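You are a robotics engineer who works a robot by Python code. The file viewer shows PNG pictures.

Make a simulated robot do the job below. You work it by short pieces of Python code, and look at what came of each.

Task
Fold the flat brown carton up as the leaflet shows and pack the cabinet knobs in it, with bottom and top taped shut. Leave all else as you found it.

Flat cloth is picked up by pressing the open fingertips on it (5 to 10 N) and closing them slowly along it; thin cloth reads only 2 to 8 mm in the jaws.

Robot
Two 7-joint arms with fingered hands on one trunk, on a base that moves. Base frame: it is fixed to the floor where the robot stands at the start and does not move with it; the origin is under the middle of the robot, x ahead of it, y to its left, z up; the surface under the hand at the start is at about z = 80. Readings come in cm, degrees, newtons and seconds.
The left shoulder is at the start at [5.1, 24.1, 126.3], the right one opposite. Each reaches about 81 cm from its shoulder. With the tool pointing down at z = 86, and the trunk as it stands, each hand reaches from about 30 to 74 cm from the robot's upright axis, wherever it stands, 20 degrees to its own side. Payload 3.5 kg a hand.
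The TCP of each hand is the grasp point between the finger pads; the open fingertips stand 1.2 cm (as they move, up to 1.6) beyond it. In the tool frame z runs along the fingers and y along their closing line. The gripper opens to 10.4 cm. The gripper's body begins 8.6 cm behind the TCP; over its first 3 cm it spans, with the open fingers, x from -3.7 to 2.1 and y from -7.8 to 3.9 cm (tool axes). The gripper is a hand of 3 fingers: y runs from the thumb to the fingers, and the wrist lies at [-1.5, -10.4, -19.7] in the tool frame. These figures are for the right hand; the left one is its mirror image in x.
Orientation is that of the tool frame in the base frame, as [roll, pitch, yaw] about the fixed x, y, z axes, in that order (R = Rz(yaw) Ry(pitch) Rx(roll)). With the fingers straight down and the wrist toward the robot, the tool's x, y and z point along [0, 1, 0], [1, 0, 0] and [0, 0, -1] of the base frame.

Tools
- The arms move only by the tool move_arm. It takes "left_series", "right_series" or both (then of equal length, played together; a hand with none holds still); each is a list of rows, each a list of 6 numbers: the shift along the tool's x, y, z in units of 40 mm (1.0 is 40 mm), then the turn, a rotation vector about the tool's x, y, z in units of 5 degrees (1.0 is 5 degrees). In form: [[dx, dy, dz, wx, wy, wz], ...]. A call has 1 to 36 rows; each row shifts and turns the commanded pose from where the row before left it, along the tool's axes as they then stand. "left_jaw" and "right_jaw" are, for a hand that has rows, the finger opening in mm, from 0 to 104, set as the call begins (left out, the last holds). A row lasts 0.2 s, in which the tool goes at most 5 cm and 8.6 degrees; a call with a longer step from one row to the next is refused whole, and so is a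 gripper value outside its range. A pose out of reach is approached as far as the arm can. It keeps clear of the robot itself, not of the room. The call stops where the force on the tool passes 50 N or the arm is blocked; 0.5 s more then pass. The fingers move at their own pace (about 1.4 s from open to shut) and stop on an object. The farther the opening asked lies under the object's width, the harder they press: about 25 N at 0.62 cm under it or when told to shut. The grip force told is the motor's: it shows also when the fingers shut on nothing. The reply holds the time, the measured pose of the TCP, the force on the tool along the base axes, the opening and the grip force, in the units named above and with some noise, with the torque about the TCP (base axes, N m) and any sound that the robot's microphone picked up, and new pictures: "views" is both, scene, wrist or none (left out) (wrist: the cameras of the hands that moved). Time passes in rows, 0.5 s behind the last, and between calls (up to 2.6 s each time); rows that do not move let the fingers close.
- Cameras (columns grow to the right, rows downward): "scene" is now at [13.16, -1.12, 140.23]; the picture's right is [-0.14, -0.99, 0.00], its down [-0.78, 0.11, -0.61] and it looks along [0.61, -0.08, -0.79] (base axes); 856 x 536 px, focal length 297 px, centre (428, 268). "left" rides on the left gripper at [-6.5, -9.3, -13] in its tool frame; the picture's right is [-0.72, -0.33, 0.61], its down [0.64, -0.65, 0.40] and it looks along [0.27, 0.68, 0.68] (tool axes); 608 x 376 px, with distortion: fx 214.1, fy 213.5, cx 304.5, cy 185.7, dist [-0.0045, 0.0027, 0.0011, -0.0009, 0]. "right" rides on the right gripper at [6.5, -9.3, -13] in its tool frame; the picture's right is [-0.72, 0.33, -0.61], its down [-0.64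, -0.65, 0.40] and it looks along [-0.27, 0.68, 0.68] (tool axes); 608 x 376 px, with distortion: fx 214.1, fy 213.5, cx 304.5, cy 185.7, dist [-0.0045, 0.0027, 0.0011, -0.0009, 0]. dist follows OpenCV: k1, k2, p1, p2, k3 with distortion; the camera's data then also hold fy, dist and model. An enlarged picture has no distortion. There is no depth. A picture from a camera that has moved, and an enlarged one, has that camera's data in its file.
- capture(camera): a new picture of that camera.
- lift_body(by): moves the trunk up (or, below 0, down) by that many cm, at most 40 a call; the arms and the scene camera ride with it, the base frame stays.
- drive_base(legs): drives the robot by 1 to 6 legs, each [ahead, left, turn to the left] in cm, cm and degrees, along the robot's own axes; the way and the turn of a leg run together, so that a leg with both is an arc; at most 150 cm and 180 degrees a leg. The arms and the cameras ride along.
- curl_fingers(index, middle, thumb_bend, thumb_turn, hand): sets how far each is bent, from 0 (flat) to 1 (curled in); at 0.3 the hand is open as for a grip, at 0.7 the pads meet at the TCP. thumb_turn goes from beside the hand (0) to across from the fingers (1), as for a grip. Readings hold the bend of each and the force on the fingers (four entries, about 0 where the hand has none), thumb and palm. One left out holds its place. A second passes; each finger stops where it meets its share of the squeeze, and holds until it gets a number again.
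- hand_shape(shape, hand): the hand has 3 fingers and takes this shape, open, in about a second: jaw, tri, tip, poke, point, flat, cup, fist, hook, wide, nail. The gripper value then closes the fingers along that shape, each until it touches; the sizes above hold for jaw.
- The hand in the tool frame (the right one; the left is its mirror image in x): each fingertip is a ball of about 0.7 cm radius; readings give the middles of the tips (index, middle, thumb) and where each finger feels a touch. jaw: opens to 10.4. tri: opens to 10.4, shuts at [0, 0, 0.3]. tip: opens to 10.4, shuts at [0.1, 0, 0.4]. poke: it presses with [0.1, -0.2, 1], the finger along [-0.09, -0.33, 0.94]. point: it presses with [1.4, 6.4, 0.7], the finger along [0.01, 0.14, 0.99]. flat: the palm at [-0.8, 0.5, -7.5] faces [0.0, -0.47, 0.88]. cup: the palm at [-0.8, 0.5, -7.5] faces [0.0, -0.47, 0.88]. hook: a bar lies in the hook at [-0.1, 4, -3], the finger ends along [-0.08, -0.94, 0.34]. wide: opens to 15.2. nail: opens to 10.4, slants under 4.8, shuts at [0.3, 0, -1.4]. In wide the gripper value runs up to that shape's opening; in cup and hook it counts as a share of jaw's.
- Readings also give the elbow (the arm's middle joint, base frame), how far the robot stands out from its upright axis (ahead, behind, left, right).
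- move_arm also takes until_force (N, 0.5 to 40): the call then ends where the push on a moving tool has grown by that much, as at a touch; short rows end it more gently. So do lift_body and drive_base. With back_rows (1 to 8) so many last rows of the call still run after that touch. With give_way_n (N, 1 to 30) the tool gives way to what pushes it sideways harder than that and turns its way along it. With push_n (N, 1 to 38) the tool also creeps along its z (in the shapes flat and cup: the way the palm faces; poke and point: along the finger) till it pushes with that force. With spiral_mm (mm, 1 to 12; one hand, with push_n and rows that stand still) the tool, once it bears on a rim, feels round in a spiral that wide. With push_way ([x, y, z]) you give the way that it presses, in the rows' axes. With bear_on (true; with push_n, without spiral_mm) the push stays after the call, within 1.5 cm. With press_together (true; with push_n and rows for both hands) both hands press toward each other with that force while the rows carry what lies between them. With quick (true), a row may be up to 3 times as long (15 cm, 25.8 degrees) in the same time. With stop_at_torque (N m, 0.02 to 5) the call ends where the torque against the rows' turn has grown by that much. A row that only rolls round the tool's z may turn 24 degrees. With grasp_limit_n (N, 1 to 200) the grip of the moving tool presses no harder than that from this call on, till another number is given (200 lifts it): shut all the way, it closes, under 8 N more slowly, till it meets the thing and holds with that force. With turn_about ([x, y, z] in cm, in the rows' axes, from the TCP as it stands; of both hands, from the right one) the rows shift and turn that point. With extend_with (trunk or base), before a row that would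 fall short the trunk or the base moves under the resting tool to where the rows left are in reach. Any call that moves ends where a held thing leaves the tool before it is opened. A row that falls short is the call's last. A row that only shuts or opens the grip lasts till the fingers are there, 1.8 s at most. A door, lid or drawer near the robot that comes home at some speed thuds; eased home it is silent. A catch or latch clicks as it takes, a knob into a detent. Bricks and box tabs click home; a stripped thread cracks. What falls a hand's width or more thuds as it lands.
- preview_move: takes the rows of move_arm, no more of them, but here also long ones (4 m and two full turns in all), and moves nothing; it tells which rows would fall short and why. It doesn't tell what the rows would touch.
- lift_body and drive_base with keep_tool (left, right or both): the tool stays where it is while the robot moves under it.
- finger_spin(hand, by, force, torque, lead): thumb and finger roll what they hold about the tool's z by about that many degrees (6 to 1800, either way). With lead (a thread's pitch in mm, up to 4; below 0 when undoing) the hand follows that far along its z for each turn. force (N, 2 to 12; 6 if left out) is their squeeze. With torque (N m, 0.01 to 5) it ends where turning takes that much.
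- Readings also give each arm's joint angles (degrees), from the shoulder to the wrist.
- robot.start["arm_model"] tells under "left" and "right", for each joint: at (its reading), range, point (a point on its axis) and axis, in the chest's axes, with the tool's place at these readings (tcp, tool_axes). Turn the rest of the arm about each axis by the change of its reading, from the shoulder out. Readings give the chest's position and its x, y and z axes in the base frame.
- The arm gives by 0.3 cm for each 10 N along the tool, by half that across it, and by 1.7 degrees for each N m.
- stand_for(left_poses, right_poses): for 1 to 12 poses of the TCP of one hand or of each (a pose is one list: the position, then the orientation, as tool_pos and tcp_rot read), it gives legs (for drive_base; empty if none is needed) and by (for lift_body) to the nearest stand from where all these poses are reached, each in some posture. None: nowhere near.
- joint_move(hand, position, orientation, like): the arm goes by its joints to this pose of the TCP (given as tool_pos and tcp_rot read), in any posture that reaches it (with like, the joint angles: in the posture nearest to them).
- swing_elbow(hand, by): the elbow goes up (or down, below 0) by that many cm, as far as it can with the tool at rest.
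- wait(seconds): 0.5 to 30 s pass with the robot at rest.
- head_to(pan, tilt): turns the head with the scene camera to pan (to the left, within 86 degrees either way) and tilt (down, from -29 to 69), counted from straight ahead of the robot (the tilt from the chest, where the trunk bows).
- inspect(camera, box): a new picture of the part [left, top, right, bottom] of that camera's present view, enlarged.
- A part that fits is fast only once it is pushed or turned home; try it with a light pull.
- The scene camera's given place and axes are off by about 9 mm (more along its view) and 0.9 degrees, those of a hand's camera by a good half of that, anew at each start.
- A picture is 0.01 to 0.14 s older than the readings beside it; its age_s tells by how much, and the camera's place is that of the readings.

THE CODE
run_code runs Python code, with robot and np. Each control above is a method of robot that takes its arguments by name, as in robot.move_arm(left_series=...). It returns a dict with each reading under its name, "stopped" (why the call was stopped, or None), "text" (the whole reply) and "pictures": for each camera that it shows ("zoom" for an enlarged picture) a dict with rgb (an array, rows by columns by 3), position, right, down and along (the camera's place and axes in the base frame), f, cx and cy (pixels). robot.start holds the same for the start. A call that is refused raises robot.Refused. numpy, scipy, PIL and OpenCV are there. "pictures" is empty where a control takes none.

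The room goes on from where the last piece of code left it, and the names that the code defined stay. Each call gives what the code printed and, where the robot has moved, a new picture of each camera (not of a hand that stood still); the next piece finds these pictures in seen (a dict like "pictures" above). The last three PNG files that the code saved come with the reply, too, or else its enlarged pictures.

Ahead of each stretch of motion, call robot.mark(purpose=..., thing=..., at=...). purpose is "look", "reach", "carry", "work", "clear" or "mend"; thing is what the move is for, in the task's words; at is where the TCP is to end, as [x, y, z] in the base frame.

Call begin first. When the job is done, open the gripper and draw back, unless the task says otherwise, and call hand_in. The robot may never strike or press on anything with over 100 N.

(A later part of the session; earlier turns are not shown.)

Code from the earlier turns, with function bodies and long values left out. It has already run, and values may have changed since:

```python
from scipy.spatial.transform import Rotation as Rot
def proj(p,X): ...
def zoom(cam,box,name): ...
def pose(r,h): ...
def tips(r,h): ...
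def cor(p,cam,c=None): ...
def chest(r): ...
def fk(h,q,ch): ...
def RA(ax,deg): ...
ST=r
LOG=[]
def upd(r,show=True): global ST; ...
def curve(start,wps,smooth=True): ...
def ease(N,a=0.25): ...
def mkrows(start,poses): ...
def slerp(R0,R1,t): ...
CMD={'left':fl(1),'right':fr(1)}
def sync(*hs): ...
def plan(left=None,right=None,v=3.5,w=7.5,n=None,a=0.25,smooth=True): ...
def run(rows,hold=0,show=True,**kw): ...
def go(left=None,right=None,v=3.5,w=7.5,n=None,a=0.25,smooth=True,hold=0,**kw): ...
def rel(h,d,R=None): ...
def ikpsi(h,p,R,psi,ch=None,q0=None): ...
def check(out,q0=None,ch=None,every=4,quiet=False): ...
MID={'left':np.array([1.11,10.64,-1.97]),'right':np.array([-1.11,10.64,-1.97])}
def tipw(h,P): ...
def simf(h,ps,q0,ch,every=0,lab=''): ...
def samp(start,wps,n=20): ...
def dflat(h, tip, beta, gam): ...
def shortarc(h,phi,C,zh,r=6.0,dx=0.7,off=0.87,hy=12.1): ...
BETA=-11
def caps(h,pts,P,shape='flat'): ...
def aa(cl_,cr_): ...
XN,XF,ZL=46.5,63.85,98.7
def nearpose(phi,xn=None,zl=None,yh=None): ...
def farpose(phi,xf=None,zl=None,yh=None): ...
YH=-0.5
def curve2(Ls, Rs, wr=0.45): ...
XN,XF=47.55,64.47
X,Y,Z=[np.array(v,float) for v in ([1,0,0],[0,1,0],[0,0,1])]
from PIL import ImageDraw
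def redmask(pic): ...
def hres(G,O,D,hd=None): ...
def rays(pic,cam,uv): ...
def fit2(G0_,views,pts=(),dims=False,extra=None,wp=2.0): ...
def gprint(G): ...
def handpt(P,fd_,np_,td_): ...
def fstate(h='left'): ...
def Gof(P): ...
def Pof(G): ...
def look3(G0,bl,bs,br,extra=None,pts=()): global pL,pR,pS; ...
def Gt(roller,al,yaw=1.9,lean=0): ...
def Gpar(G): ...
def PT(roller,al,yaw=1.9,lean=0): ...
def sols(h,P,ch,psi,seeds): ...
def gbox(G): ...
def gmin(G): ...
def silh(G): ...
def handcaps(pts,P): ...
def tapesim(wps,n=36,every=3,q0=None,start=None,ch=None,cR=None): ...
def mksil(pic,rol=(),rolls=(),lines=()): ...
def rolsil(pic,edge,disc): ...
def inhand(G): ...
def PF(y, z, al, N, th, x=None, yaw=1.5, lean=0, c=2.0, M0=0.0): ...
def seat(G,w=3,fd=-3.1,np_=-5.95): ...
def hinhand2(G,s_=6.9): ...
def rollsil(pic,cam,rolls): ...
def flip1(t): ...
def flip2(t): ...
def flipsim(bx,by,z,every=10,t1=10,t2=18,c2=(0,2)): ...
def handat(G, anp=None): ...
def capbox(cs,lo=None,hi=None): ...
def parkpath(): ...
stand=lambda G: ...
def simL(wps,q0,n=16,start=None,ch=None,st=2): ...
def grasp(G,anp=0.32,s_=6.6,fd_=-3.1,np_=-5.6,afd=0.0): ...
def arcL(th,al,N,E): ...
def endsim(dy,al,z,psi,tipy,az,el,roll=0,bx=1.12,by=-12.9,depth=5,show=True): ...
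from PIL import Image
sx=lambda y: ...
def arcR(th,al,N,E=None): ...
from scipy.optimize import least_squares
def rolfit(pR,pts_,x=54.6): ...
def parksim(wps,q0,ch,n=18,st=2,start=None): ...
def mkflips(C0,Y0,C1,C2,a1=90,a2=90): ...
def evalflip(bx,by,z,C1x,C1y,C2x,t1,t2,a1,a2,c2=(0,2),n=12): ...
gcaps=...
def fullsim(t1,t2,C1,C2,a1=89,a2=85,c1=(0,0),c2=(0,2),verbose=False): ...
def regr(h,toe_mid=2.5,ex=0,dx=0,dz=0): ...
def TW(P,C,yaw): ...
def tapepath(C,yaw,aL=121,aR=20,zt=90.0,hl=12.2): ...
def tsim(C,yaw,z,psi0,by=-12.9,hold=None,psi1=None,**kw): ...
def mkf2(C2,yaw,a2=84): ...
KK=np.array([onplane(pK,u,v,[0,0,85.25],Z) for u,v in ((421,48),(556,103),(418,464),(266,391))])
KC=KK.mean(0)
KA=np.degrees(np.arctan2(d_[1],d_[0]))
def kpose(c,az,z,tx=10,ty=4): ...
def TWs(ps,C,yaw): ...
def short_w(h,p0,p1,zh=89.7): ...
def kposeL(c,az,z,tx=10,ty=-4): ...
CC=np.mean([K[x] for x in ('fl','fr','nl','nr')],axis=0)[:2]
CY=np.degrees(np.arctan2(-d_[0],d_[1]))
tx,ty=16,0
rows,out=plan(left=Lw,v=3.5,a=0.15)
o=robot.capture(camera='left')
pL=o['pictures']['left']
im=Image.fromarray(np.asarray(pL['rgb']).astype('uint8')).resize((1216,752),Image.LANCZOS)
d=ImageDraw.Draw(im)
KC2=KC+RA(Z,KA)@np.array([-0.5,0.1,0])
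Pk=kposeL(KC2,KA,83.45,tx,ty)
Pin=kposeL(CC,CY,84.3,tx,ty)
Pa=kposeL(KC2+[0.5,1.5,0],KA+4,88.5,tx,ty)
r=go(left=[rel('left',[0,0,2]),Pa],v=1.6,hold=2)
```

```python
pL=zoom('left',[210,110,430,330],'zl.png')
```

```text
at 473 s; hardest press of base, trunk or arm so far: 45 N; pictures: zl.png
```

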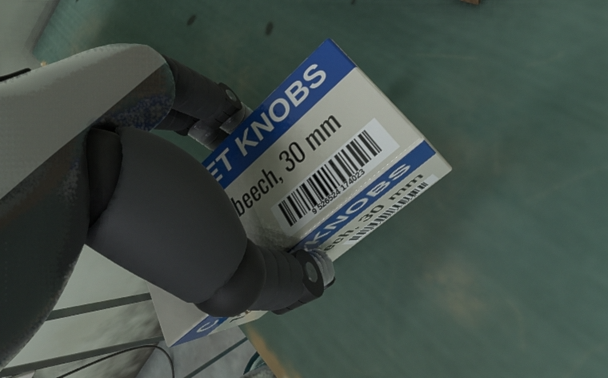

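```python
obs=[((330,37),(6.6,2.83,2.63)),((425,139),(6.6,-2.83,2.63)),((452,169),(6.6,-2.83,-2.63)),((169,347),(-6.6,-2.83,2.63))]
pc=cor(pL,'left'); c0=np.array([30,-10.5,87.6])
def res_(x):
    R=RA(Z,KA+4)@Rot.from_rotvec(x[3:]).as_matrix()
    return np.concatenate([(proj(pc,c0+x[:3]+R@np.array(m))-np.array(uv))/10 for uv,m in obs]+[x[3:]*[3,3,0.5]])
so=least_squares(res_,np.zeros(6)); print(np.round(c0+so.x[:3],2),np.round(np.degrees(so.x[3:]),1),np.round(so.fun,2))
Pm=pose(ST,'left'); KH=(Pm[1].T@(c0+so.x[:3]-Pm[0]),Pm[1].T@RA(Z,KA+4)@Rot.from_rotvec(so.x[3:]).as_matrix()); print(KH[0])
```

```text
[ 29.94 -10.19  88.56] [-4.3 -0.4  1.5] [-0.01  0.09  0.04  0.05  0.02 -0.15 -0.06 -0.01 -0.23 -0.02  0.01]
[ 0.08  0.29 -0.01]
at 473 s; hardest press of base, trunk or arm so far: 45 N; pictures: none, as the robot has not moved
```

```python
CT=np.array([53.15,2.3]); 
Wc=[kposeL([32,-6],-9,96,22,0),kposeL([35.5,-1.5],-1,103,23,0),kposeL([44,1.5],3,104.5,20,0),kposeL(CT+[-0.6,0],CY-1,103.5,tx,ty),kposeL(CT,CY-1,97,tx,ty),kposeL(CT,CY-1,85.2,tx,ty)]
rows,out=plan(left=Wc,v=3.2,a=0.15); res=check(out,every=2)
cRn=caps('right',fk('right',np.array(ST['right_joint angles']),chest(ST))[2],pose(ST,'right'),'flat')
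Rc=RA(Z,CY)
for x,P in zip(res['left'],out['left']):
    cs=np.array([Rc.T@(P[0]+P[1]@(KH[0]+KH[1]@np.array([a*6.6,b*2.83,-3.4]))-[*CC,0]) for a in (-1,1) for b in (-1,1)])
    c=caps('left',x[3],P,'jaw'); cam=Rc.T@(c[5][1]-[*CC,0])
    print('box x %.1f..%.1f zmin %.1f'%(cs[:,0].min(),cs[:,0].max(),cs[:,2].min()),'cam',np.round(cam,1),'aa %.1f %s %s'%aa(c,cRn))
```

```text
l 1 [30.2 -9.7 90. ] [  41   11  -83  102   32 -114  157] psi 51 elb [ 23.3  14.5 111.6] wr [ 27.5 -13.2 111.9] 
l 3 [31.1 -7.6 93.4] [  47   17  -82  110   41 -114  163] psi 57 elb [ 25.2  17.4 113.9] wr [ 29.  -10.3 115.5] 
l 5 [32.4 -5.3 97.2] [  52   22  -80  116   51 -114  168] psi 62 elb [ 26.6  20.3 116.6] wr [ 30.6  -7.3 119.4] 
l 7 [ 34.1  -2.8 101.4] [  57   27  -76  119   59 -115  171] psi 65 elb [ 27.7  22.5 119.3] wr [ 32.5  -4.7 123.6] ERR 0.3 0.9
l 9 [ 36.8  -0.8 103.5] [  63   30  -76  117   65 -114  171] psi 70 elb [ 28.6  24.1 122.2] wr [ 35.3  -2.9 125.7] 
l 11 [ 41.6   1.  104.4] [  67   30  -75  107   65 -113  164] psi 72 elb [ 29.5  23.9 123.8] wr [ 40.2  -1.8 126.5] 
l 13 [ 47.    1.9 104.4] [  71   26  -76   93   63 -111  155] psi 73 elb [ 30.8  21.9 125.1] wr [ 45.7  -1.8 126.4] 
l 15 [ 52.2   2.3 103.7] [  74   19  -78   75   60 -108  145] psi 75 elb [ 32.3  18.6 126.1] wr [ 50.9  -2.2 125.6] 
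l 17 [ 53.    2.3 100. ] [  72   17  -80   68   58 -103  143] psi 76 elb [ 32.2  17.3 124.8] wr [ 51.8  -2.4 121.9] 
l 19 [53.2  2.3 94.5] [ 67  14 -82  61  55 -96 141] psi 77 elb [ 31.5  15.7 122.5] wr [ 51.9  -2.4 116.3] 
l 21 [53.2  2.3 89.4] [ 64   9 -84  50  53 -88 139] psi 77 elb [ 30.8  13.5 120.6] wr [ 51.9  -2.4 111.3] 
l 23 [53.2  2.3 85.7] [ 61   4 -85  39  52 -82 135] psi 77 elb [ 30.2  10.8 119.3] wr [ 51.9  -2.4 107.6] 
l 24 [53.2  2.3 85.2] [ 61   3 -85  37  52 -81 134] psi 77 elb [ 30.1  10.3 119.1] wr [ 51.9  -2.4 107. ] 
left min clearance {'lwall': 8.2, 'leaf': 20.3, 'bwall': 19.0, 'bench': 20.8} max err 0.6 1.5
box x -31.5..-17.1 zmin 85.1 cam [-20.2 -18.6 104. ] aa 8.7 wr elb
box x -31.2..-16.9 zmin 86.2 cam [-19.7 -17.6 105.2] aa 9.1 wr elb
box x -30.7..-16.4 zmin 87.7 cam [-18.9 -16.2 106.9] aa 9.2 cam fore
box x -30.1..-15.8 zmin 89.5 cam [-17.9 -14.6 108.8] aa 9.1 cam fore
box x -29.3..-15.2 zmin 91.3 cam [-16.8 -12.9 110.8] aa 9.3 cam fore
box x -28.5..-14.5 zmin 93.2 cam [-15.8 -11.4 112.7] aa 9.7 cam fore
box x -27.6..-13.7 zmin 95.4 cam [-14.8 -10.  114.9] aa 10.4 cam fore
box x -26.5..-12.7 zmin 97.4 cam [-13.6  -8.6 117. ] aa 11.2 cam fore
box x -25.2..-11.6 zmin 98.8 cam [-12.2  -7.3 118.4] aa 12.1 cam fore
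box x -23.5..-10.0 zmin 99.5 cam [-10.5  -6.4 119. ] aa 12.3 cam fore
box x -21.1..-7.7 zmin 100.0 cam [ -8.1  -5.7 119.5] aa 11.8 cam wr
box x -18.4..-5.1 zmin 100.4 cam [ -5.4  -5.3 119.8] aa 10.1 thumb hand
box x -15.8..-2.6 zmin 100.6 cam [ -2.8  -5.  119.9] aa 8.5 thumb hand
box x -12.9..0.3 zmin 100.5 cam [  0.1  -5.2 119.7] aa 7.0 thumb hand
box x -9.9..3.3 zmin 100.3 cam [  3.2  -5.5 119.3] aa 5.9 thumb hand
box x -7.7..5.5 zmin 100.0 cam [  5.3  -5.8 118.8] aa 5.6 thumb hand
box x -7.1..6.1 zmin 99.0 cam [  5.9  -5.9 117.8] aa 5.6 thumb hand
box x -6.9..6.4 zmin 96.3 cam [  6.2  -6.  115.1] aa 6.2 thumb hand
box x -6.8..6.5 zmin 93.3 cam [  6.3  -6.  112.1] aa 6.4 thumb fing
box x -6.8..6.5 zmin 90.8 cam [  6.3  -6.  109.5] aa 6.3 thumb fing
box x -6.8..6.5 zmin 88.2 cam [  6.3  -6.  107. ] aa 6.1 wr hand
box x -6.8..6.5 zmin 85.7 cam [  6.3  -6.  104.5] aa 5.1 wr hand
box x -6.8..6.5 zmin 83.5 cam [  6.3  -6.  102.3] aa 4.2 wr hand
box x -6.8..6.5 zmin 82.0 cam [  6.3  -6.  100.8] aa 3.8 wr hand
box x -6.8..6.5 zmin 81.5 cam [  6.3  -6.  100.3] aa 3.7 wr hand
at 473 s; hardest press of base, trunk or arm so far: 45 N; pictures: none, as the robot has not moved
```

```python
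r=run(rows,show=False); print(r['stopped'],r['left_tool_pos'],r['left_ft_force'])
if not r['stopped']:
    r=run({'left':mkrows(CMD['left'],[rel('left',[0,0,-0.25*i]) for i in range(1,8)])},until_force=3)
pC=zoom('scene',[260,215,460,345],'z.png'); pR=zoom('right',[70,80,400,370],'zr.png')
```

```text
None [53.26, 2.33, 85.13] [-0.2, 0.4, -1.8]
t 480.0 stopped: stopped in row 7 (left hand): the force on the tool changed by as much as was asked; the commanded pose now lies on the row's line, as far along as the tool got
  L [53.19, 2.38, 84.11] [-164.1, -0.1, -176.2] F [-0.2, 0.4, -2.1] M [-0.01, 0.01, 0.0] gap 5.83 grip 18.2 ff [2.7, 11.1, 0.0, 0.1, 13.8, 0.0] 
     q [60.7, 1.5, -88.9, 31.8, 55.2, -77.5, 133.3] elb [29.8, 9.21, 119.32]
  R [53.21, -6.59, 99.83] [-115.5, 7.0, 4.3] F [0.1, 0.0, -0.4] M [0.02, 0.04, -0.04] gap 9.59 grip 0.1 ff [0.0, 0.0, 0.0, 0.1, 0.0, 0.1] 
     q [55.2, -6.2, -34.5, 44.2, 51.2, -87.6, 116.0] elb [29.92, -32.22, 118.81]
  chest [2.31, -12.81, 134.93] [0.9992, 0.0037, -0.041] out [63.1, 24.0, 29.6, 29.9] base [1.12, -12.91, 0.0]
  >> left_touch: [[-0.58, 3.23, 0.77], [1.12, 3.06, 0.48], [0.02, -2.6, 0.08]]
  >> left joints allow a turn about the tool's z of: [160.0, 0.0]
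  >> hardest press of base, trunk or arm so far: 45 N
  >> stops so far: 1
  >> stopped in row 7 (left hand): the force on the tool changed by as much as was asked; the commanded pose now lies on the row's line, as far along as the tool got
at 480 s; hardest press of base, trunk or arm so far: 45 N; pictures: scene, left, z.png, zr.png
```

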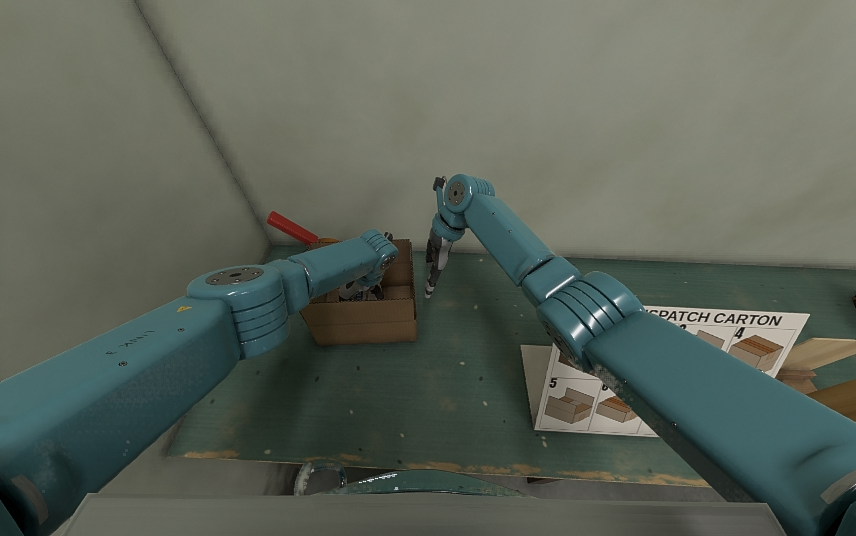

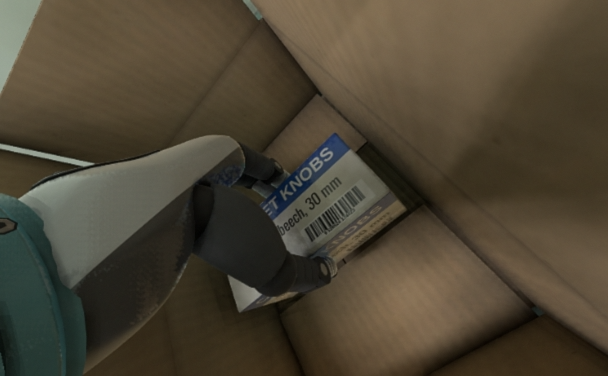

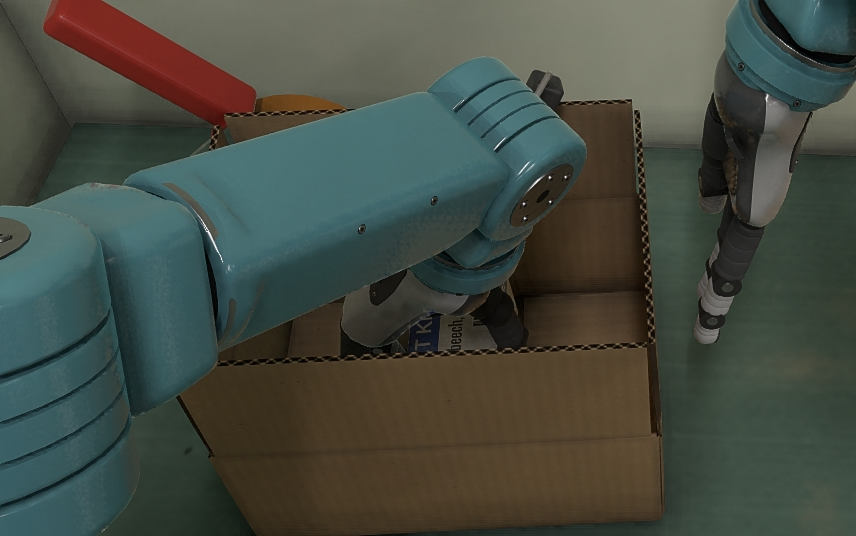

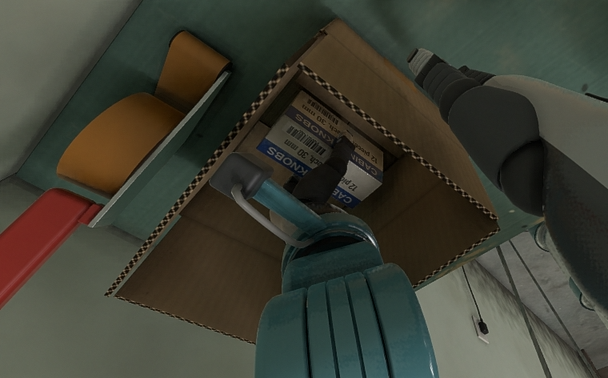

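```python
for i,L in enumerate(LOG):
    if 149<L['time']<215: print(i,L['time'],'L',np.round(tipw('left',pose(L,'left')),1),L['left_ft_force'],L['left_shape'],'R',np.round(tipw('right',pose(L,'right')),1),L['right_tcp_rot'],L['right_ft_force'],L['right_finger forces'][:2],np.round(L['right_elbow']),L['chest position'][2])
print(XN,XF,ZL,YH,MID)
```

```text
70 149.5 L [56.   3.  99.8] [1.3, -0.1, 3.5] flat R [55.7 -9.2 99.5] [-118.0, -11.2, 0.0] [0.0, -1.7, 4.7] [0.1, 5.4] [ 34. -35. 116.] 127.92
71 152.1 L [56.   4.5 94.6] [0.0, -2.9, 2.9] flat R [ 55.8 -10.   94.5] [-117.3, -11.3, 0.1] [0.2, 0.9, 1.8] [0.0, 2.1] [ 32. -36. 114.] 127.88
72 153.7 L [ 56.    4.6 101.5] [0.1, 0.6, -0.5] flat R [ 55.9 -10.1 101.2] [-117.2, -11.0, 0.0] [0.6, -0.7, 0.7] [0.0, 0.1] [ 29. -31. 117.] 135.11
73 158.4 L [55.6  7.  93.1] [0.9, -3.2, 2.6] flat R [ 55.9 -12.7  93. ] [-122.1, -11.1, 0.7] [-0.3, 2.7, 0.9] [0.0, 2.8] [ 29. -34. 117.] 135.01
74 165.2 L [ 67.8  -0.1 104.7] [-0.3, -0.3, 0.0] flat R [ 44.9  -0.5 104.7] [171.8, 0.1, 121.7] [-0.5, 0.3, -1.3] [0.0, 0.0] [ 29. -41. 118.] 134.97
75 166.5 L [ 67.8  -0.1 104.7] [0.3, 0.1, -0.1] flat R [ 44.9  -0.5 104.8] [171.8, 0.0, 121.7] [0.6, 0.2, 0.0] [0.0, 0.0] [ 20. -39. 109.] 135.04
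76 171.1 L [ 60.    0.4 102. ] [4.6, 0.9, 2.9] flat R [ 51.3  -0.5 102.9] [163.1, 0.4, 114.6] [-6.0, 0.0, 3.6] [0.0, 6.0] [ 19. -37. 109.] 134.92
77 174.1 L [ 60.5   0.  100. ] [-1.7, -1.8, 4.3] flat R [ 54.3  -0.4 100.2] [158.7, 0.3, 110.7] [-1.4, -0.5, 5.2] [0.0, 5.5] [ 19. -36. 108.] 134.92
78 177.6 L [60.5  0.1 99.6] [-0.5, -1.0, 11.8] flat R [59.8  2.9 99.5] [153.7, 0.0, 108.2] [-0.1, 0.5, 4.9] [2.2, 2.1] [ 23. -30. 111.] 134.96
79 180.0 L [ 60.7   7.3 104.8] [0.7, 0.0, -1.2] flat R [59.9  3.  99.7] [152.5, -0.3, 108.2] [-1.2, -0.6, 9.5] [0.7, 4.9] [ 23. -31. 112.] 134.94
80 181.0 L [ 60.7   7.3 104.8] [0.5, -0.3, -0.6] wide R [59.8  3.  99.6] [152.5, -0.3, 108.2] [-1.7, -0.8, 8.2] [2.2, 0.7] [ 23. -30. 112.] 134.94
81 184.8 L [ 50.4   9.  107.7] [0.6, -0.9, -0.7] wide R [59.8  3.2 99.4] [152.7, -0.2, 108.4] [-2.1, 0.3, 8.6] [2.1, 1.2] [ 24. -30. 112.] 134.93
82 187.9 L [35.2  5.5 89.7] [1.1, 1.2, 0.1] wide R [59.8  3.2 99.5] [152.8, 0.1, 108.4] [-0.8, 0.7, 8.6] [0.0, 4.8] [ 24. -30. 112.] 134.98
83 189.7 L [35.1  5.3 87.8] [-0.1, 0.8, 1.3] wide R [ 59.7   3.2 100. ] [151.9, -0.3, 108.5] [-1.5, 0.3, 4.9] [3.1, 0.5] [ 23. -31. 112.] 134.97
84 190.8 L [34.3  5.5 88. ] [-0.7, -0.3, -0.6] wide R [59.7  3.3 99.7] [151.7, -0.4, 108.5] [-0.3, -0.9, 7.9] [3.3, 1.2] [ 25. -31. 113.] 135.1
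85 192.0 L [34.2  5.5 86.2] [0.5, -0.3, 0.1] wide R [59.7  3.3 99.7] [151.7, -0.5, 108.4] [-0.3, -2.0, 8.1] [3.8, 0.7] [ 25. -31. 113.] 135.1
86 193.3 L [34.3  5.5 86.3] [1.6, 2.7, 5.1] wide R [59.7  3.3 99.6] [151.9, -0.5, 108.5] [-0.9, -0.9, 8.7] [2.1, 0.9] [ 25. -31. 113.] 135.11
87 194.3 L [34.3  5.5 86.3] [1.8, 1.7, 5.7] wide R [59.7  3.3 99.6] [151.8, -0.5, 108.5] [-0.8, -1.1, 8.3] [2.9, 0.3] [ 25. -31. 113.] 135.13
88 195.4 L [34.3  5.5 86.3] [0.3, 2.2, 6.0] wide R [59.7  3.3 99.7] [151.8, -0.4, 108.4] [-0.2, -0.8, 6.5] [5.6, 0.1] [ 20. -29. 110.] 135.05
89 197.1 L [34.5  5.4 88.5] [0.4, 0.1, -3.8] wide R [59.7  3.4 99.8] [151.6, -0.6, 108.6] [-1.5, -1.8, 8.2] [1.8, 2.0] [ 21. -29. 110.] 134.92
90 205.0 L [ 54.6 -18.8  98.4] [0.6, 0.1, -3.0] wide R [59.7  3.5 99.7] [151.8, -0.3, 108.5] [-1.6, 0.3, 6.8] [3.1, 1.1] [ 20. -29. 110.] 134.96
91 205.7 L [ 54.6 -18.8  98.5] [1.1, 1.0, -3.6] wide R [59.7  3.5 99.6] [151.6, -0.5, 108.5] [-0.4, 1.2, 11.6] [2.9, 1.0] [ 20. -29. 110.] 134.96
92 207.5 L [ 54.4 -16.9  95.4] [0.5, -0.5, -3.6] wide R [59.7  3.5 99.6] [151.6, -0.4, 108.6] [-2.1, 0.8, 10.7] [4.7, 1.0] [ 20. -29. 110.] 134.96
93 208.8 L [ 54.6 -16.7  95.5] [0.0, -3.0, -3.8] wide R [59.8  3.6 99.5] [151.8, -0.5, 108.5] [-1.1, -1.0, 11.3] [0.7, 2.4] [ 20. -29. 110.] 135.11
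94 210.9 L [ 54.5 -16.7  99. ] [1.0, -4.7, -4.4] wide R [59.7  3.4 99.6] [151.6, -0.5, 108.8] [-0.5, 0.7, 11.7] [1.0, 2.6] [ 20. -29. 110.] 135.11
47.55 64.47 98.7 -0.5 {'left': array([ 1.11, 10.64, -1.97]), 'right': array([-1.11, 10.64, -1.97])}
at 480 s; hardest press of base, trunk or arm so far: 45 N; pictures: none, as the robot has not moved
```

```python
sync()
SL=TWs(short_w('left',0,156),CC,CY); SR=TWs(short_w('right',0,156),CC,CY)
eyc=RA(Z,CY)@Y
Lp=(SL[0][0]+1.5*eyc+[0,0,4.2],SL[0][1]); Rp=(SR[0][0]-1.5*eyc,SR[0][1])
Lw=[rel('left',[0,0,6]),(CMD['left'][0]+[-0.3,0.5,16],slerp(CMD['left'][1],Lp[1],0.15)),(np.array([52,6.5,107.5]),slerp(CMD['left'][1],Lp[1],0.55)),Lp]
rows,out=plan(left=Lw,right=[Rp],v=3.2,a=0.15); res=check(out,every=3)
for x,P in zip(res['left'],out['left']):
    f_=[Rc.T@(P[0]+P[1]@np.array(v)-[*CC,0]) for v in ([0,5.2,.7],[0,6.2,-3.5],[0,-4.8,.5],[-6.5,-9.3,-13])]; print(np.round(f_,1).tolist())
```

```text
l 2 [53.2  2.4 91.2] [ 66  12 -87  55  57 -89 141] psi 81 elb [ 31.4  14.7 121.9] wr [ 51.9  -2.1 113.1] 
l 5 [ 52.9   2.9 100. ] [ 72  23 -81  75  62 -96 144] psi 79 elb [ 31.4  20.6 125.3] wr [ 50.9   0.8 122.2] 
l 8 [ 52.1   5.5 106.8] [ 72  39 -72  91  71 -91 142] psi 76 elb [ 28.1  28.2 127. ] wr [ 48.5   9.  128.6] 
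l 11 [ 52.3   9.  107.8] [ 64  52 -64  93  81 -75 129] psi 76 elb [ 23.   33.3 126.1] wr [ 46.9  18.8 127.2] 
l 13 [ 52.7  10.7 107.8] [ 60  55 -60  90  88 -69 119] psi 76 elb [ 21.2  34.5 125.5] wr [ 46.7  23.  125.5] 
left min clearance {'lwall': -1.8, 'leaf': 29.5, 'bwall': 18.9, 'bench': 20.9} max err 0.0 0.0
r 2 [ 53.4  -6.3 100.5] [ 57  -2 -45  50  60 -84 120] psi 36 elb [ 30.  -33.9 118.9] wr [ 54.  -19.5 118.6] 
r 5 [ 53.5  -5.9 101.4] [ 59   3 -55  56  66 -78 125] psi 47 elb [ 30.5 -36.  119.5] wr [ 52.8 -19.1 119.5] 
r 8 [ 53.7  -5.6 102.3] [ 63   7 -66  62  72 -71 130] psi 59 elb [ 31.3 -37.9 121. ] wr [ 51.7 -18.7 120.3] 
r 11 [ 53.9  -5.2 103.2] [ 68  10 -77  67  76 -63 135] psi 70 elb [ 32.2 -39.4 123.1] wr [ 50.5 -18.3 121. ] 
r 13 [ 54.   -5.  103.6] [ 68  11 -77  69  74 -62 136] psi 70 elb [ 32.2 -39.7 123.2] wr [ 50.  -18.2 121.3] 
right min clearance {'lwall': 50.2, 'leaf': 9.8, 'bwall': 15.4, 'bench': 31.7} max err 0.0 0.0
arm-arm 6.4
[[0.0, 4.4, 83.2], [0.1, 6.5, 86.9], [-0.1, -5.2, 86.1], [6.4, -5.9, 100.3]]
[[0.0, 4.4, 86.0], [0.1, 6.5, 89.8], [-0.1, -5.2, 88.9], [6.4, -5.9, 103.1]]
[[0.0, 4.4, 89.0], [0.0, 6.5, 92.8], [-0.1, -5.2, 92.1], [6.4, -5.7, 106.3]]
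[[0.0, 4.4, 92.0], [0.0, 6.7, 95.7], [-0.2, -5.0, 95.4], [6.2, -5.1, 109.7]]
[[-0.1, 4.5, 94.9], [-0.1, 6.9, 98.5], [-0.3, -4.8, 98.6], [5.9, -4.3, 113.0]]
[[-0.1, 4.6, 97.4], [-0.2, 7.2, 100.9], [-0.4, -4.5, 101.5], [5.7, -3.6, 115.8]]
[[-0.2, 4.9, 99.5], [-0.3, 7.8, 102.8], [-0.7, -3.8, 104.3], [5.2, -1.7, 118.7]]
[[-0.4, 5.6, 101.6], [-0.5, 8.7, 104.6], [-1.0, -2.7, 107.1], [4.7, 0.6, 121.3]]
[[-0.5, 6.5, 103.1], [-0.6, 9.8, 105.8], [-1.2, -1.3, 109.3], [4.2, 3.2, 123.3]]
[[-0.4, 7.3, 103.5], [-0.5, 10.9, 105.9], [-1.3, 0.1, 110.4], [3.9, 5.7, 124.0]]
[[-0.1, 7.9, 103.3], [-0.3, 11.8, 105.4], [-1.2, 1.5, 110.9], [3.7, 8.6, 124.0]]
[[0.4, 8.7, 103.2], [0.2, 12.7, 104.8], [-1.0, 3.1, 111.4], [3.6, 11.5, 123.7]]
[[0.9, 9.3, 103.0], [0.7, 13.5, 104.2], [-0.7, 4.6, 111.7], [3.7, 14.2, 123.3]]
[[1.1, 9.6, 103.0], [0.9, 13.8, 104.0], [-0.6, 5.2, 111.8], [3.8, 15.2, 123.0]]
at 480 s; hardest press of base, trunk or arm so far: 45 N; pictures: none, as the robot has not moved
```

```python
Pmid=(np.array([52.3,4.0,105.5]),slerp(CMD['left'][1],Lp[1],0.4))
Lw=[rel('left',[0,0,6]),(CMD['left'][0]+[-0.3,0.4,15],slerp(CMD['left'][1],Lp[1],0.12)),Pmid]
rows,out=plan(left=Lw,right=[Rp],v=3.2,a=0.15); res=check(out,every=4); print(tipw('left',Pmid))
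q0=ikpsi('left',*Pmid,38,None,res['left'][-1][0]); print(np.round(q0[0]),q0[3][3])
Lp=(SL[0][0]+1.3*eyc,SL[0][1]); Lq=(SL[0][0]+1.3*eyc+[0,0,3.6],slerp(Pmid[1],Lp[1],0.85))
simf('left',samp(Pmid,[Lq,Lp],10)+SL,q0[0],None,every=4)
```

```text
l 3 [53.1  2.5 94.8] [ 69  17 -85  64  59 -93 143] psi 80 elb [ 31.6  17.3 123.3] wr [ 51.6  -1.2 116.8] 
l 7 [ 52.4   3.7 104.5] [ 72  32 -76  86  67 -94 144] psi 76 elb [ 29.8  25.2 126.4] wr [ 49.4   5.2 126.6] 
l 8 [ 52.3   4.  105.5] [ 72  35 -74  88  69 -93 144] psi 76 elb [ 29.2  26.2 126.6] wr [ 49.    6.4 127.5] 
left min clearance {'lwall': 6.1, 'leaf': 29.5, 'bwall': 18.9, 'bench': 21.4} max err 0.0 0.0
r 3 [ 53.6  -5.9 101.5] [ 56   1 -49  57  60 -81 124] psi 40 elb [ 29.9 -35.2 118.6] wr [ 52.7 -19.1 119.6] 
r 7 [ 53.9  -5.1 103.4] [ 61   8 -64  68  65 -70 132] psi 56 elb [ 30.9 -38.4 120.2] wr [ 50.3 -18.3 121.1] 
r 8 [ 54.   -5.  103.6] [ 63   9 -67  69  66 -68 134] psi 59 elb [ 31.2 -38.9 120.9] wr [ 50.  -18.2 121.3] 
right min clearance {'lwall': 50.2, 'leaf': 9.6, 'bwall': 15.5, 'bench': 31.7} max err 0.0 0.0
arm-arm 6.2
[ 51.01  13.82 101.01]
[  49.   20.  -35.   88.   38. -115.  127.] [ 26.94  20.03 116.83]
     l [ 52.6   8.8 107. ] [  43   28  -23   92   48 -108  119] psi 36 elb [ 24.   24.5 116.1] wr [ 48.   15.9 127.7]
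     l [ 52.8  10.5 107.1] [  37   31  -14   90   56 -100  112] psi 34 elb [ 21.5  26.  114.9] wr [ 47.   21.7 125.5]
     l [ 53.    8.1 103.7] [ 33  28 -14  88  55 -93 110] psi 32 elb [ 20.5  24.7 113.1] wr [ 46.9  20.5 121.4]
     l [ 53.2   4.4 102. ] [ 33  24 -18  87  52 -91 112] psi 31 elb [ 20.9  22.7 112.3] wr [ 47.2  16.8 119.7]
     l [53.4  2.6 98.2] [ 32  21 -20  83  49 -85 110] psi 30 elb [ 20.5  21.2 111.3] wr [ 47.4  15.  115.8]
     l [53.3  3.8 93.7] [ 30  21 -22  77  46 -80 106] psi 32 elb [ 20.   21.  110.9] wr [ 47.4  15.2 112. ]
     l [53.2  4.5 92.9] [ 30  21 -22  76  46 -80 105] psi 32 elb [ 19.9  21.2 110.9] wr [ 47.3  15.6 111.4] {'lwal': 6.7}
at 480 s; hardest press of base, trunk or arm so far: 45 N; pictures: none, as the robot has not moved
```

```python
robot.mark(purpose='clear',thing='cabinet knobs',at=[float(x) for x in np.round(Pmid[0],1)])
r=run({'left':[[0]*6]},left_jaw=80,grasp_limit_n=200,show=False); print(r['stopped'],r['left_finger_gap'],r['left_finger forces'])
sync('left'); rows,out=plan(left=Lw,right=[Rp],v=3.2,a=0.15)
r=run(rows,show=False); print(r['stopped'],r['left_elbow'],r['left_tool_pos'])
if not r['stopped']:
    pL=zoom('left',[150,60,520,330],'zl.png')
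    r=upd(robot.swing_elbow(hand='left',by=float(117.8-r['left_elbow'][2])),False)
    r=upd(robot.hand_shape(shape='flat',hand='left'))
pR=zoom('right',[70,80,400,370],'zr.png')
```

```text
None 8.57 [0.0, 0.0, 0.0, 0.1, 0.0, 0.0]
None [29.01, 25.95, 126.21] [52.44, 3.94, 105.35]
t 486.8 stopped: None
  L [52.42, 3.94, 105.39] [-145.7, 4.2, -177.0] F [-0.2, 0.3, 0.2] M [-0.03, 0.0, -0.01] gap 9.62 grip 0.0 ff [0.0, 0.0, 0.0, 0.1, 0.0, 0.0] 
     q [52.8, 23.8, -42.1, 88.1, 44.7, -111.1, 131.4] elb [27.48, 21.59, 118.51]
  R [53.97, -5.06, 103.57] [-117.3, -10.9, 4.4] F [0.7, -0.2, 0.7] M [0.01, -0.01, 0.01] gap 9.59 grip 0.1 ff [0.0, 0.0, 0.1, 0.0, 0.1, 0.0] 
     q [51.5, 1.6, -45.7, 68.9, 48.5, -79.9, 126.7] elb [28.64, -35.69, 116.77]
  chest [2.31, -12.81, 134.95] [0.9992, 0.0037, -0.041] out [59.2, 24.0, 42.1, 30.7] base [1.12, -12.91, 0.0]
  >> hardest press of base, trunk or arm so far: 45 N
  >> stops so far: 1
at 487 s; hardest press of base, trunk or arm so far: 45 N; pictures: scene, right, left, zl.png, zr.png
```

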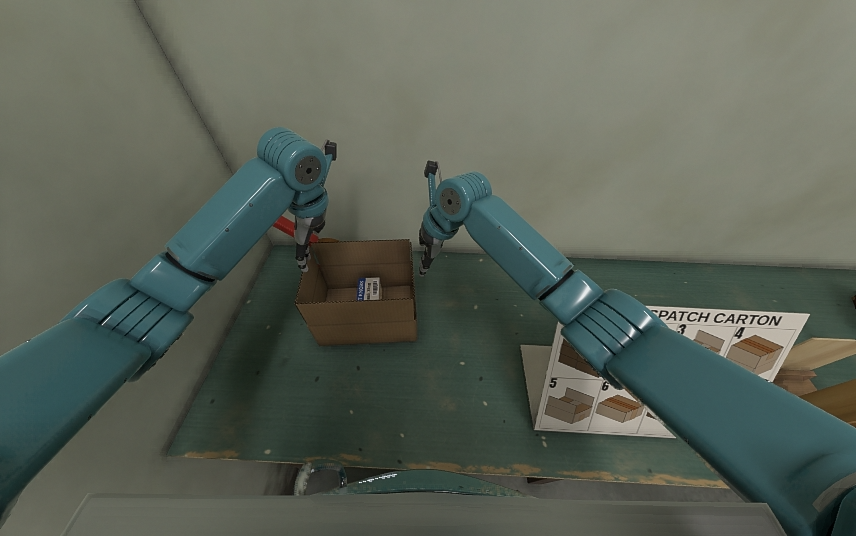

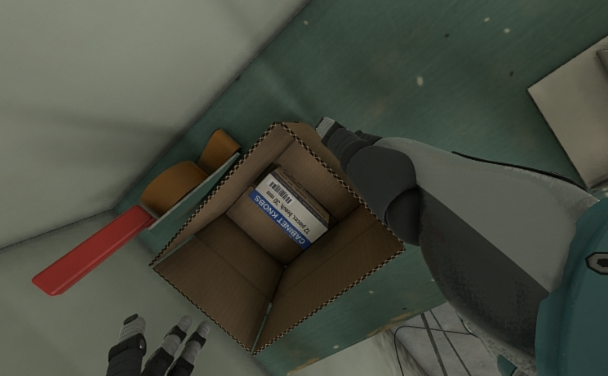

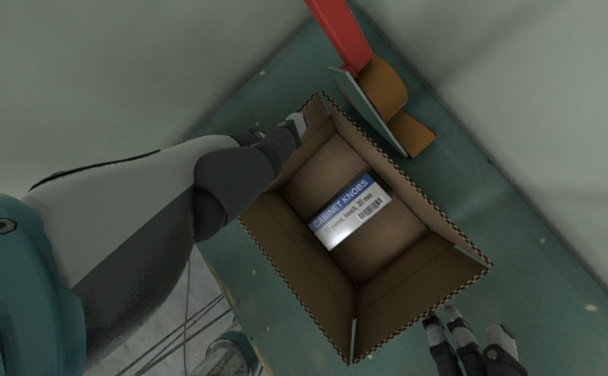

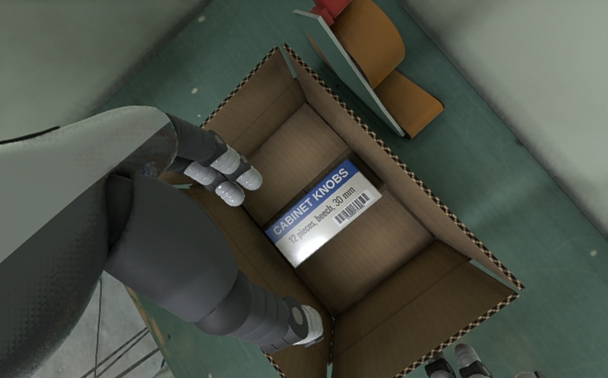

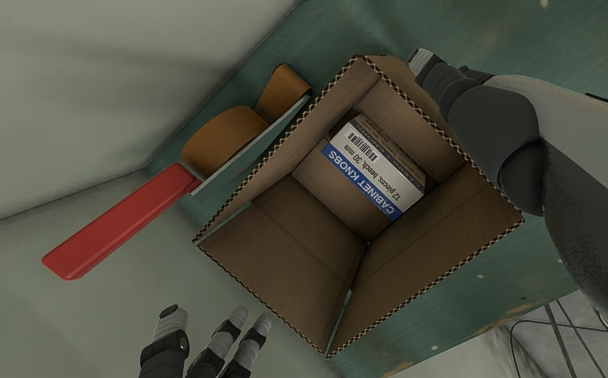

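```python
def sarc(h,ph): return TW(dflat(h,shortarc(h,ph,np.zeros(2),89.7,r=np.interp(ph,[70,120],[5.3,5.8])),BETA,np.interp(ph,[110,165],[1,-4])),CC,CY)
fa=curve(CMD['left'],[Lq,Lp]); La=[fa(t) for t in ease(7,0.3)]; Ra=[CMD['right']]*7
phs=np.r_[-4,np.linspace(4,156,21)]
out={'left':La+[sarc('left',p) for p in phs],'right':Ra+[sarc('right',p) for p in phs]}
rows={h:mkrows(CMD[h],out[h]) for h in out}; res=check(out,every=7)
for h in rows: A=np.array(rows[h]); print(np.linalg.norm(A[:,:3],axis=1).max()*4,np.linalg.norm(A[:,3:],axis=1).max()*5)
print([np.round(Rc.T@(tipw('left',P)-[*CC,0]),1).tolist() for P in La])
robot.mark(purpose='work',thing='short top flaps',at=[float(x) for x in np.round(out['left'][-1][0],1)])
r=run(rows,hold=1)
```

```text
l 6 [ 52.8  10.5 103.6] [ 35  36 -21  87  64 -87 110] psi 43 elb [ 20.   28.2 115.3] wr [ 46.8  22.8 121.3] 
l 13 [ 53.2   5.4 102.9] [ 36  31 -25  88  59 -86 115] psi 41 elb [ 21.1  25.8 114.3] wr [ 47.2  17.8 120.5] 
l 20 [53.4  2.7 98.7] [ 35  27 -28  84  55 -81 114] psi 40 elb [ 21.   23.7 112.9] wr [ 47.4  15.1 116.4] 
l 27 [53.3  4.  93.4] [ 33  26 -30  77  52 -75 110] psi 41 elb [ 20.5  23.1 112.2] wr [ 47.4  15.3 111.8] 
l 28 [53.2  4.5 92.9] [ 33  26 -30  76  52 -75 109] psi 42 elb [ 20.4  23.2 112.2] wr [ 47.3  15.6 111.4] 
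left min clearance {'lwall': 4.3, 'leaf': 43.9, 'bwall': 22.6, 'bench': 25.2} max err 0.0 0.0
r 6 [ 54.   -5.  103.6] [ 63   9 -68  69  67 -68 134] psi 60 elb [ 31.3 -38.9 121. ] wr [ 50.  -18.2 121.3] 
r 13 [ 53.6   0.2 102.9] [ 67   1 -76  60  70 -62 137] psi 66 elb [ 32.  -34.6 122.6] wr [ 49.6 -12.9 120.5] 
r 20 [53.4  2.9 98.7] [ 64  -7 -77  47  70 -56 132] psi 64 elb [ 30.8 -30.5 121.5] wr [ 49.4 -10.2 116.4] 
r 27 [53.5  1.6 93.4] [ 61 -11 -78  35  70 -53 125] psi 63 elb [ 29.6 -28.2 120.4] wr [ 49.4 -10.4 111.8] 
r 28 [53.5  1.1 92.9] [ 61 -11 -78  35  69 -53 124] psi 64 elb [ 29.6 -28.3 120.3] wr [ 49.4 -10.7 111.4] 
right min clearance {'lwall': 42.0, 'leaf': 9.5, 'bwall': 20.2, 'bench': 25.2} max err 0.0 0.0
arm-arm 12.8
2.256438109982867 5.845006450497979
1.1347991423199153 0.6909090909090956
[[-1.1, 11.9, 101.1], [-0.6, 13.6, 100.9], [-0.1, 14.8, 100.5], [0.3, 15.2, 99.8], [0.5, 14.9, 99.1], [0.7, 14.4, 96.5], [0.7, 14.3, 95.0]]
t 493.3 stopped: None
  L [53.25, 4.54, 92.95] [-121.2, 10.8, -176.2] F [0.6, -3.3, 1.4] M [-0.14, 0.0, 0.0] gap 0.01 grip 0.1 ff [0.0, 3.0, 0.1, 0.0, 0.0, 0.0] 
     q [33.4, 27.2, -32.0, 76.1, 53.4, -74.1, 109.9] elb [20.67, 23.89, 112.49]
  R [53.38, 1.26, 92.98] [-121.0, -11.0, 5.2] F [0.0, 1.3, 1.6] M [0.08, -0.05, 0.05] gap 0.0 grip 0.1 ff [0.0, 2.5, 0.1, 0.0, 0.1, 0.0] 
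     q [61.9, -10.6, -81.6, 35.0, 72.7, -51.3, 124.9] elb [29.59, -28.65, 120.7]
  chest [2.3, -12.8, 134.91] [0.9992, 0.0037, -0.041] out [58.7, 24.0, 43.9, 30.2] base [1.12, -12.91, 0.0]
  >> left_touch: [-, [1.44, 10.92, -2.66], -]
  >> right_touch: [-, [-1.52, 11.26, -2.78], -]
  >> left joints allow a turn about the tool's z of: [60.0, -50.0]
  >> right joints allow a turn about the tool's z of: [10.0, -110.0]
  >> hardest press of base, trunk or arm so far: 45 N
  >> stops so far: 1
at 493 s; hardest press of base, trunk or arm so far: 45 N; pictures: scene, right, left
```

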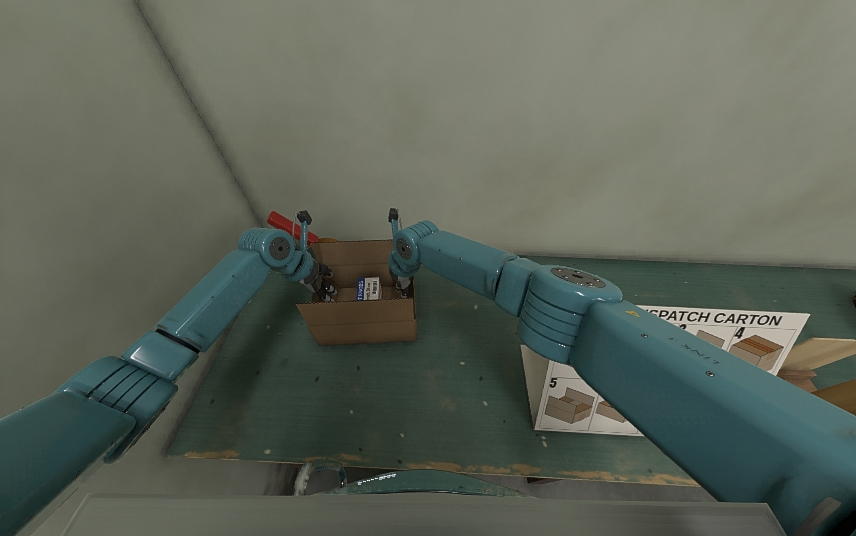

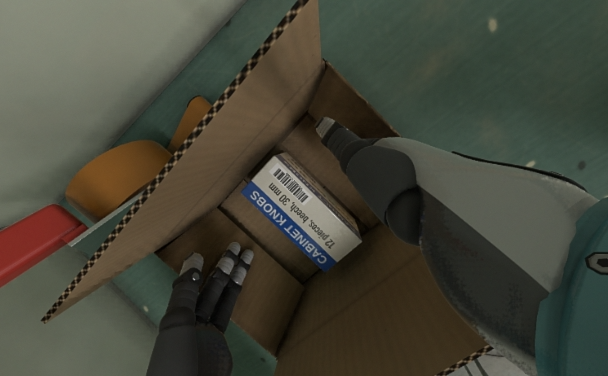

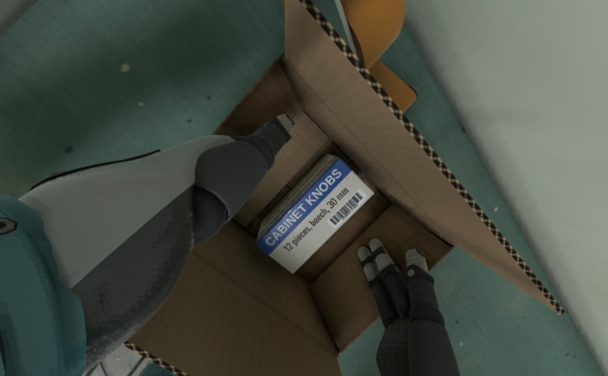

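```python
ZT=90.3
def farp(ph,yh=1.5): return TW(farpose(ph,xf=8.5,zl=ZT,yh=yh),CC,CY)
def nearp(ph,yh=-1.0): return TW(nearpose(ph,xn=-8.5,zl=ZT,yh=yh),CC,CY)
exc=RA(Z,CY)@X
up=lambda P,d:(P[0]+np.array(d,float),P[1])
Lw=[sarc('left',135),sarc('left',105),up(sarc('left',90),[0,0,4]),(up(sarc('left',90),[2.5,-1,10.2])[0],slerp(sarc('left',90)[1],farp(0)[1],0.4)),up(farp(0),0.2*exc+[0,0,5.5]),up(farp(0),0.8*exc)]
Rw=[sarc('right',135),sarc('right',105),up(sarc('right',90),[0,0,4]),(up(sarc('right',90),[-4,-1.5,10.2])[0],slerp(sarc('right',90)[1],nearp(0)[1],0.15)),(up(nearp(0),[1,-1,6.5])[0],slerp(sarc('right',90)[1],nearp(0)[1],0.75)),up(nearp(0),-1.2*exc)]
F=curve2(Lw,Rw); rows,out=plan(left=F['left'],right=F['right'],v=3.2,a=0.12); res=check(out,every=3)
Rc=RA(Z,CY); cf=lambda p:np.round(Rc.T@(p-np.array([*CC,0])),1)
for xl,Pl,xr,Pr in list(zip(res['left'],out['left'],res['right'],out['right']))[::2]:
    cl=caps('left',xl[3],Pl); cr=caps('right',xr[3],Pr); print(cf(tipw('left',Pl)),cf(tipw('right',Pr)),'Rthumb',cf(cr[8][2]),'Rcam',cf(cr[5][1]),'aa %.1f %s %s'%aa(cl,cr),'gun %.1f'%aa(cl,gcaps)[0])
```

```text
l 2 [53.4  2.6 97.5] [ 35  27 -30  82  56 -78 114] psi 42 elb [ 21.   23.9 113. ] wr [ 47.4  14.9 115.2] 
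l 5 [ 53.8   2.7 105.7] [ 40  30 -28  91  59 -88 121] psi 41 elb [ 22.5  25.1 115. ] wr [ 47.4  15.  123.2] 
l 8 [ 56.1   1.7 109.4] [ 45  28 -28  90  58 -89 122] psi 39 elb [ 24.6  24.1 116.5] wr [ 48.6  14.  126.6] 
l 11 [ 57.8   0.8 109.8] [ 48  25 -30  86  56 -87 120] psi 39 elb [ 25.7  23.  117. ] wr [ 49.9  13.  126.8] 
l 14 [ 59.5  -0.3 110. ] [ 50  23 -31  82  54 -85 119] psi 38 elb [ 26.7  21.8 117.5] wr [ 51.2  11.9 126.8] 
l 17 [ 60.9  -1.2 110.1] [ 51  21 -31  78  53 -83 118] psi 37 elb [ 27.5  20.8 117.9] wr [ 52.1  10.9 126.8] 
l 20 [ 61.8  -1.6 110.2] [ 52  20 -32  77  52 -81 117] psi 37 elb [ 27.8  20.3 118.1] wr [ 52.6  10.5 126.6] 
l 23 [ 62.3  -1.6 108.5] [ 52  19 -32  74  51 -78 115] psi 37 elb [ 27.7  20.  117.7] wr [ 53.   10.5 124.9] 
l 26 [ 62.5  -1.6 105. ] [ 49  19 -33  70  51 -74 112] psi 37 elb [ 27.1  19.5 116.8] wr [ 53.2  10.5 121.4] 
l 27 [ 62.5  -1.6 104.7] [ 49  18 -33  70  51 -73 112] psi 37 elb [ 27.1  19.4 116.7] wr [ 53.2  10.5 121. ] 
left min clearance {'lwall': 7.6, 'leaf': 44.4, 'bwall': 18.2, 'bench': 25.6} max err 0.0 0.0
r 2 [53.4  3.  97.5] [ 65  -8 -80  44  73 -54 131] psi 67 elb [ 30.8 -30.  121.6] wr [ 49.4 -10.1 115.2] 
r 5 [ 52.8   2.5 105.7] [ 72  -1 -80  61  73 -63 137] psi 71 elb [ 32.8 -33.2 125.1] wr [ 48.9 -10.3 123.6] 
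r 8 [ 49.    1.2 109.4] [ 77   5 -82  78  70 -68 136] psi 76 elb [ 33.7 -36.4 127.3] wr [ 45.1 -10.8 127.9] 
r 11 [ 45.6  -0.6 108.4] [ 79   9 -87  89  64 -68 130] psi 80 elb [ 33.8 -38.5 127.8] wr [ 41.2 -11.5 127.4] 
r 14 [ 42.   -2.6 106.2] [ 80  12 -93 100  56 -68 125] psi 85 elb [ 33.7 -40.3 128. ] wr [ 37.  -12.6 125.5] 
r 17 [ 38.7  -4.3 103.2] [  80   14 -101  108   45  -67  120] psi 89 elb [ 33.5 -41.1 127.8] wr [ 32.8 -13.6 122.7] 
r 20 [ 36.2  -5.2 100.1] [  80   12 -109  112   34  -67  114] psi 93 elb [ 33.5 -40.5 127.3] wr [ 29.2 -14.  119.5] 
r 23 [34.7 -5.  96.8] [  74   10 -112  112   22  -68  103] psi 90 elb [ 32.7 -39.5 124.5] wr [ 26.5 -13.6 115.8] 
r 26 [33.8 -4.4 93.4] [  66    9 -112  108   11  -68   88] psi 83 elb [ 30.9 -39.  120.3] wr [ 24.7 -13.  112. ] 
r 27 [33.7 -4.3 93.1] [  63   10 -110  108   10  -68   84] psi 80 elb [ 30.2 -39.3 119.2] wr [ 24.6 -13.  111.6] 
right min clearance {'lwall': 42.1, 'leaf': 10.3, 'bwall': 21.1, 'bench': 25.4} max err 0.0 0.0
arm-arm 13.0
[ 0.7  8.4 85.2] [ 0.7 -8.4 85.2] Rthumb [ 4.7 -8.2 91.6] Rcam [  3.8  -7.6 109. ] aa 9.3 hand hand gun 6.7
[ 0.7  6.4 88.9] [ 0.7 -6.4 88.9] Rthumb [ 4.7 -6.7 95.3] Rcam [  3.8  -7.1 112.7] aa 7.1 hand hand gun 8.5
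[ 0.7  6.6 94.8] [ 0.8 -6.6 94.8] Rthumb [  4.7  -6.8 101.3] Rcam [  3.8  -7.3 118.6] aa 7.5 hand hand gun 10.9
[ 2.2  6.1 99.1] [ 0.6 -7.6 99.7] Rthumb [  3.9  -6.8 106.5] Rcam [  1.5  -6.3 123.7] aa 7.5 hand hand gun 11.6
[  4.    5.3 100.9] [ -0.3  -8.4 102.2] Rthumb [  2.2  -6.7 109.1] Rcam [ -2.   -5.5 126. ] aa 7.8 hand thumb gun 11.8
[  5.2   4.6 101.1] [ -0.8  -9.  102.7] Rthumb [  0.6  -6.5 109.7] Rcam [ -5.5  -4.8 125.9] aa 7.7 hand thumb gun 11.7
[  6.5   3.8 101.4] [ -1.7  -9.5 102.8] Rthumb [ -1.4  -6.3 109.7] Rcam [ -9.5  -4.5 125. ] aa 7.9 hand thumb gun 11.7
[  7.7   3.  101.5] [ -2.8  -9.7 102.5] Rthumb [ -3.8  -6.1 109.1] Rcam [-13.7  -4.5 123.3] aa 8.7 hand thumb gun 11.9
[  8.8   2.3 101.6] [ -4.1  -9.5 102. ] Rthumb [ -6.4  -5.6 108. ] Rcam [-17.9  -4.7 121. ] aa 10.5 hand thumb gun 12.2
[  9.7   1.8 101.7] [ -5.4  -8.8 101.2] Rthumb [ -8.9  -4.9 106.7] Rcam [-21.9  -4.9 118.4] aa 12.9 hand thumb gun 12.4
[ 10.4   1.5 101.8] [ -6.7  -7.4 100.4] Rthumb [-11.4  -3.8 105.1] Rcam [-25.3  -5.1 115.5] aa 15.1 hand fing gun 12.5
[ 10.7   1.5 101.2] [-7.9 -5.5 99.5] Rthumb [-13.6  -2.3 103.4] Rcam [-28.2  -5.2 112.3] aa 15.8 hand fing gun 12.0
[11.   1.5 98.8] [-9.3 -3.2 98. ] Rthumb [-15.8  -0.8 101. ] Rcam [-30.7  -5.4 108.6] aa 16.1 hand fing gun 10.4
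[11.1  1.5 96.6] [-10.4  -1.3  96.4] Rthumb [-17.4   0.4  98.7] Rcam [-32.2  -5.6 105.5] aa 16.5 hand fing gun 8.8
at 493 s; hardest press of base, trunk or arm so far: 45 N; pictures: none, as the robot has not moved
```

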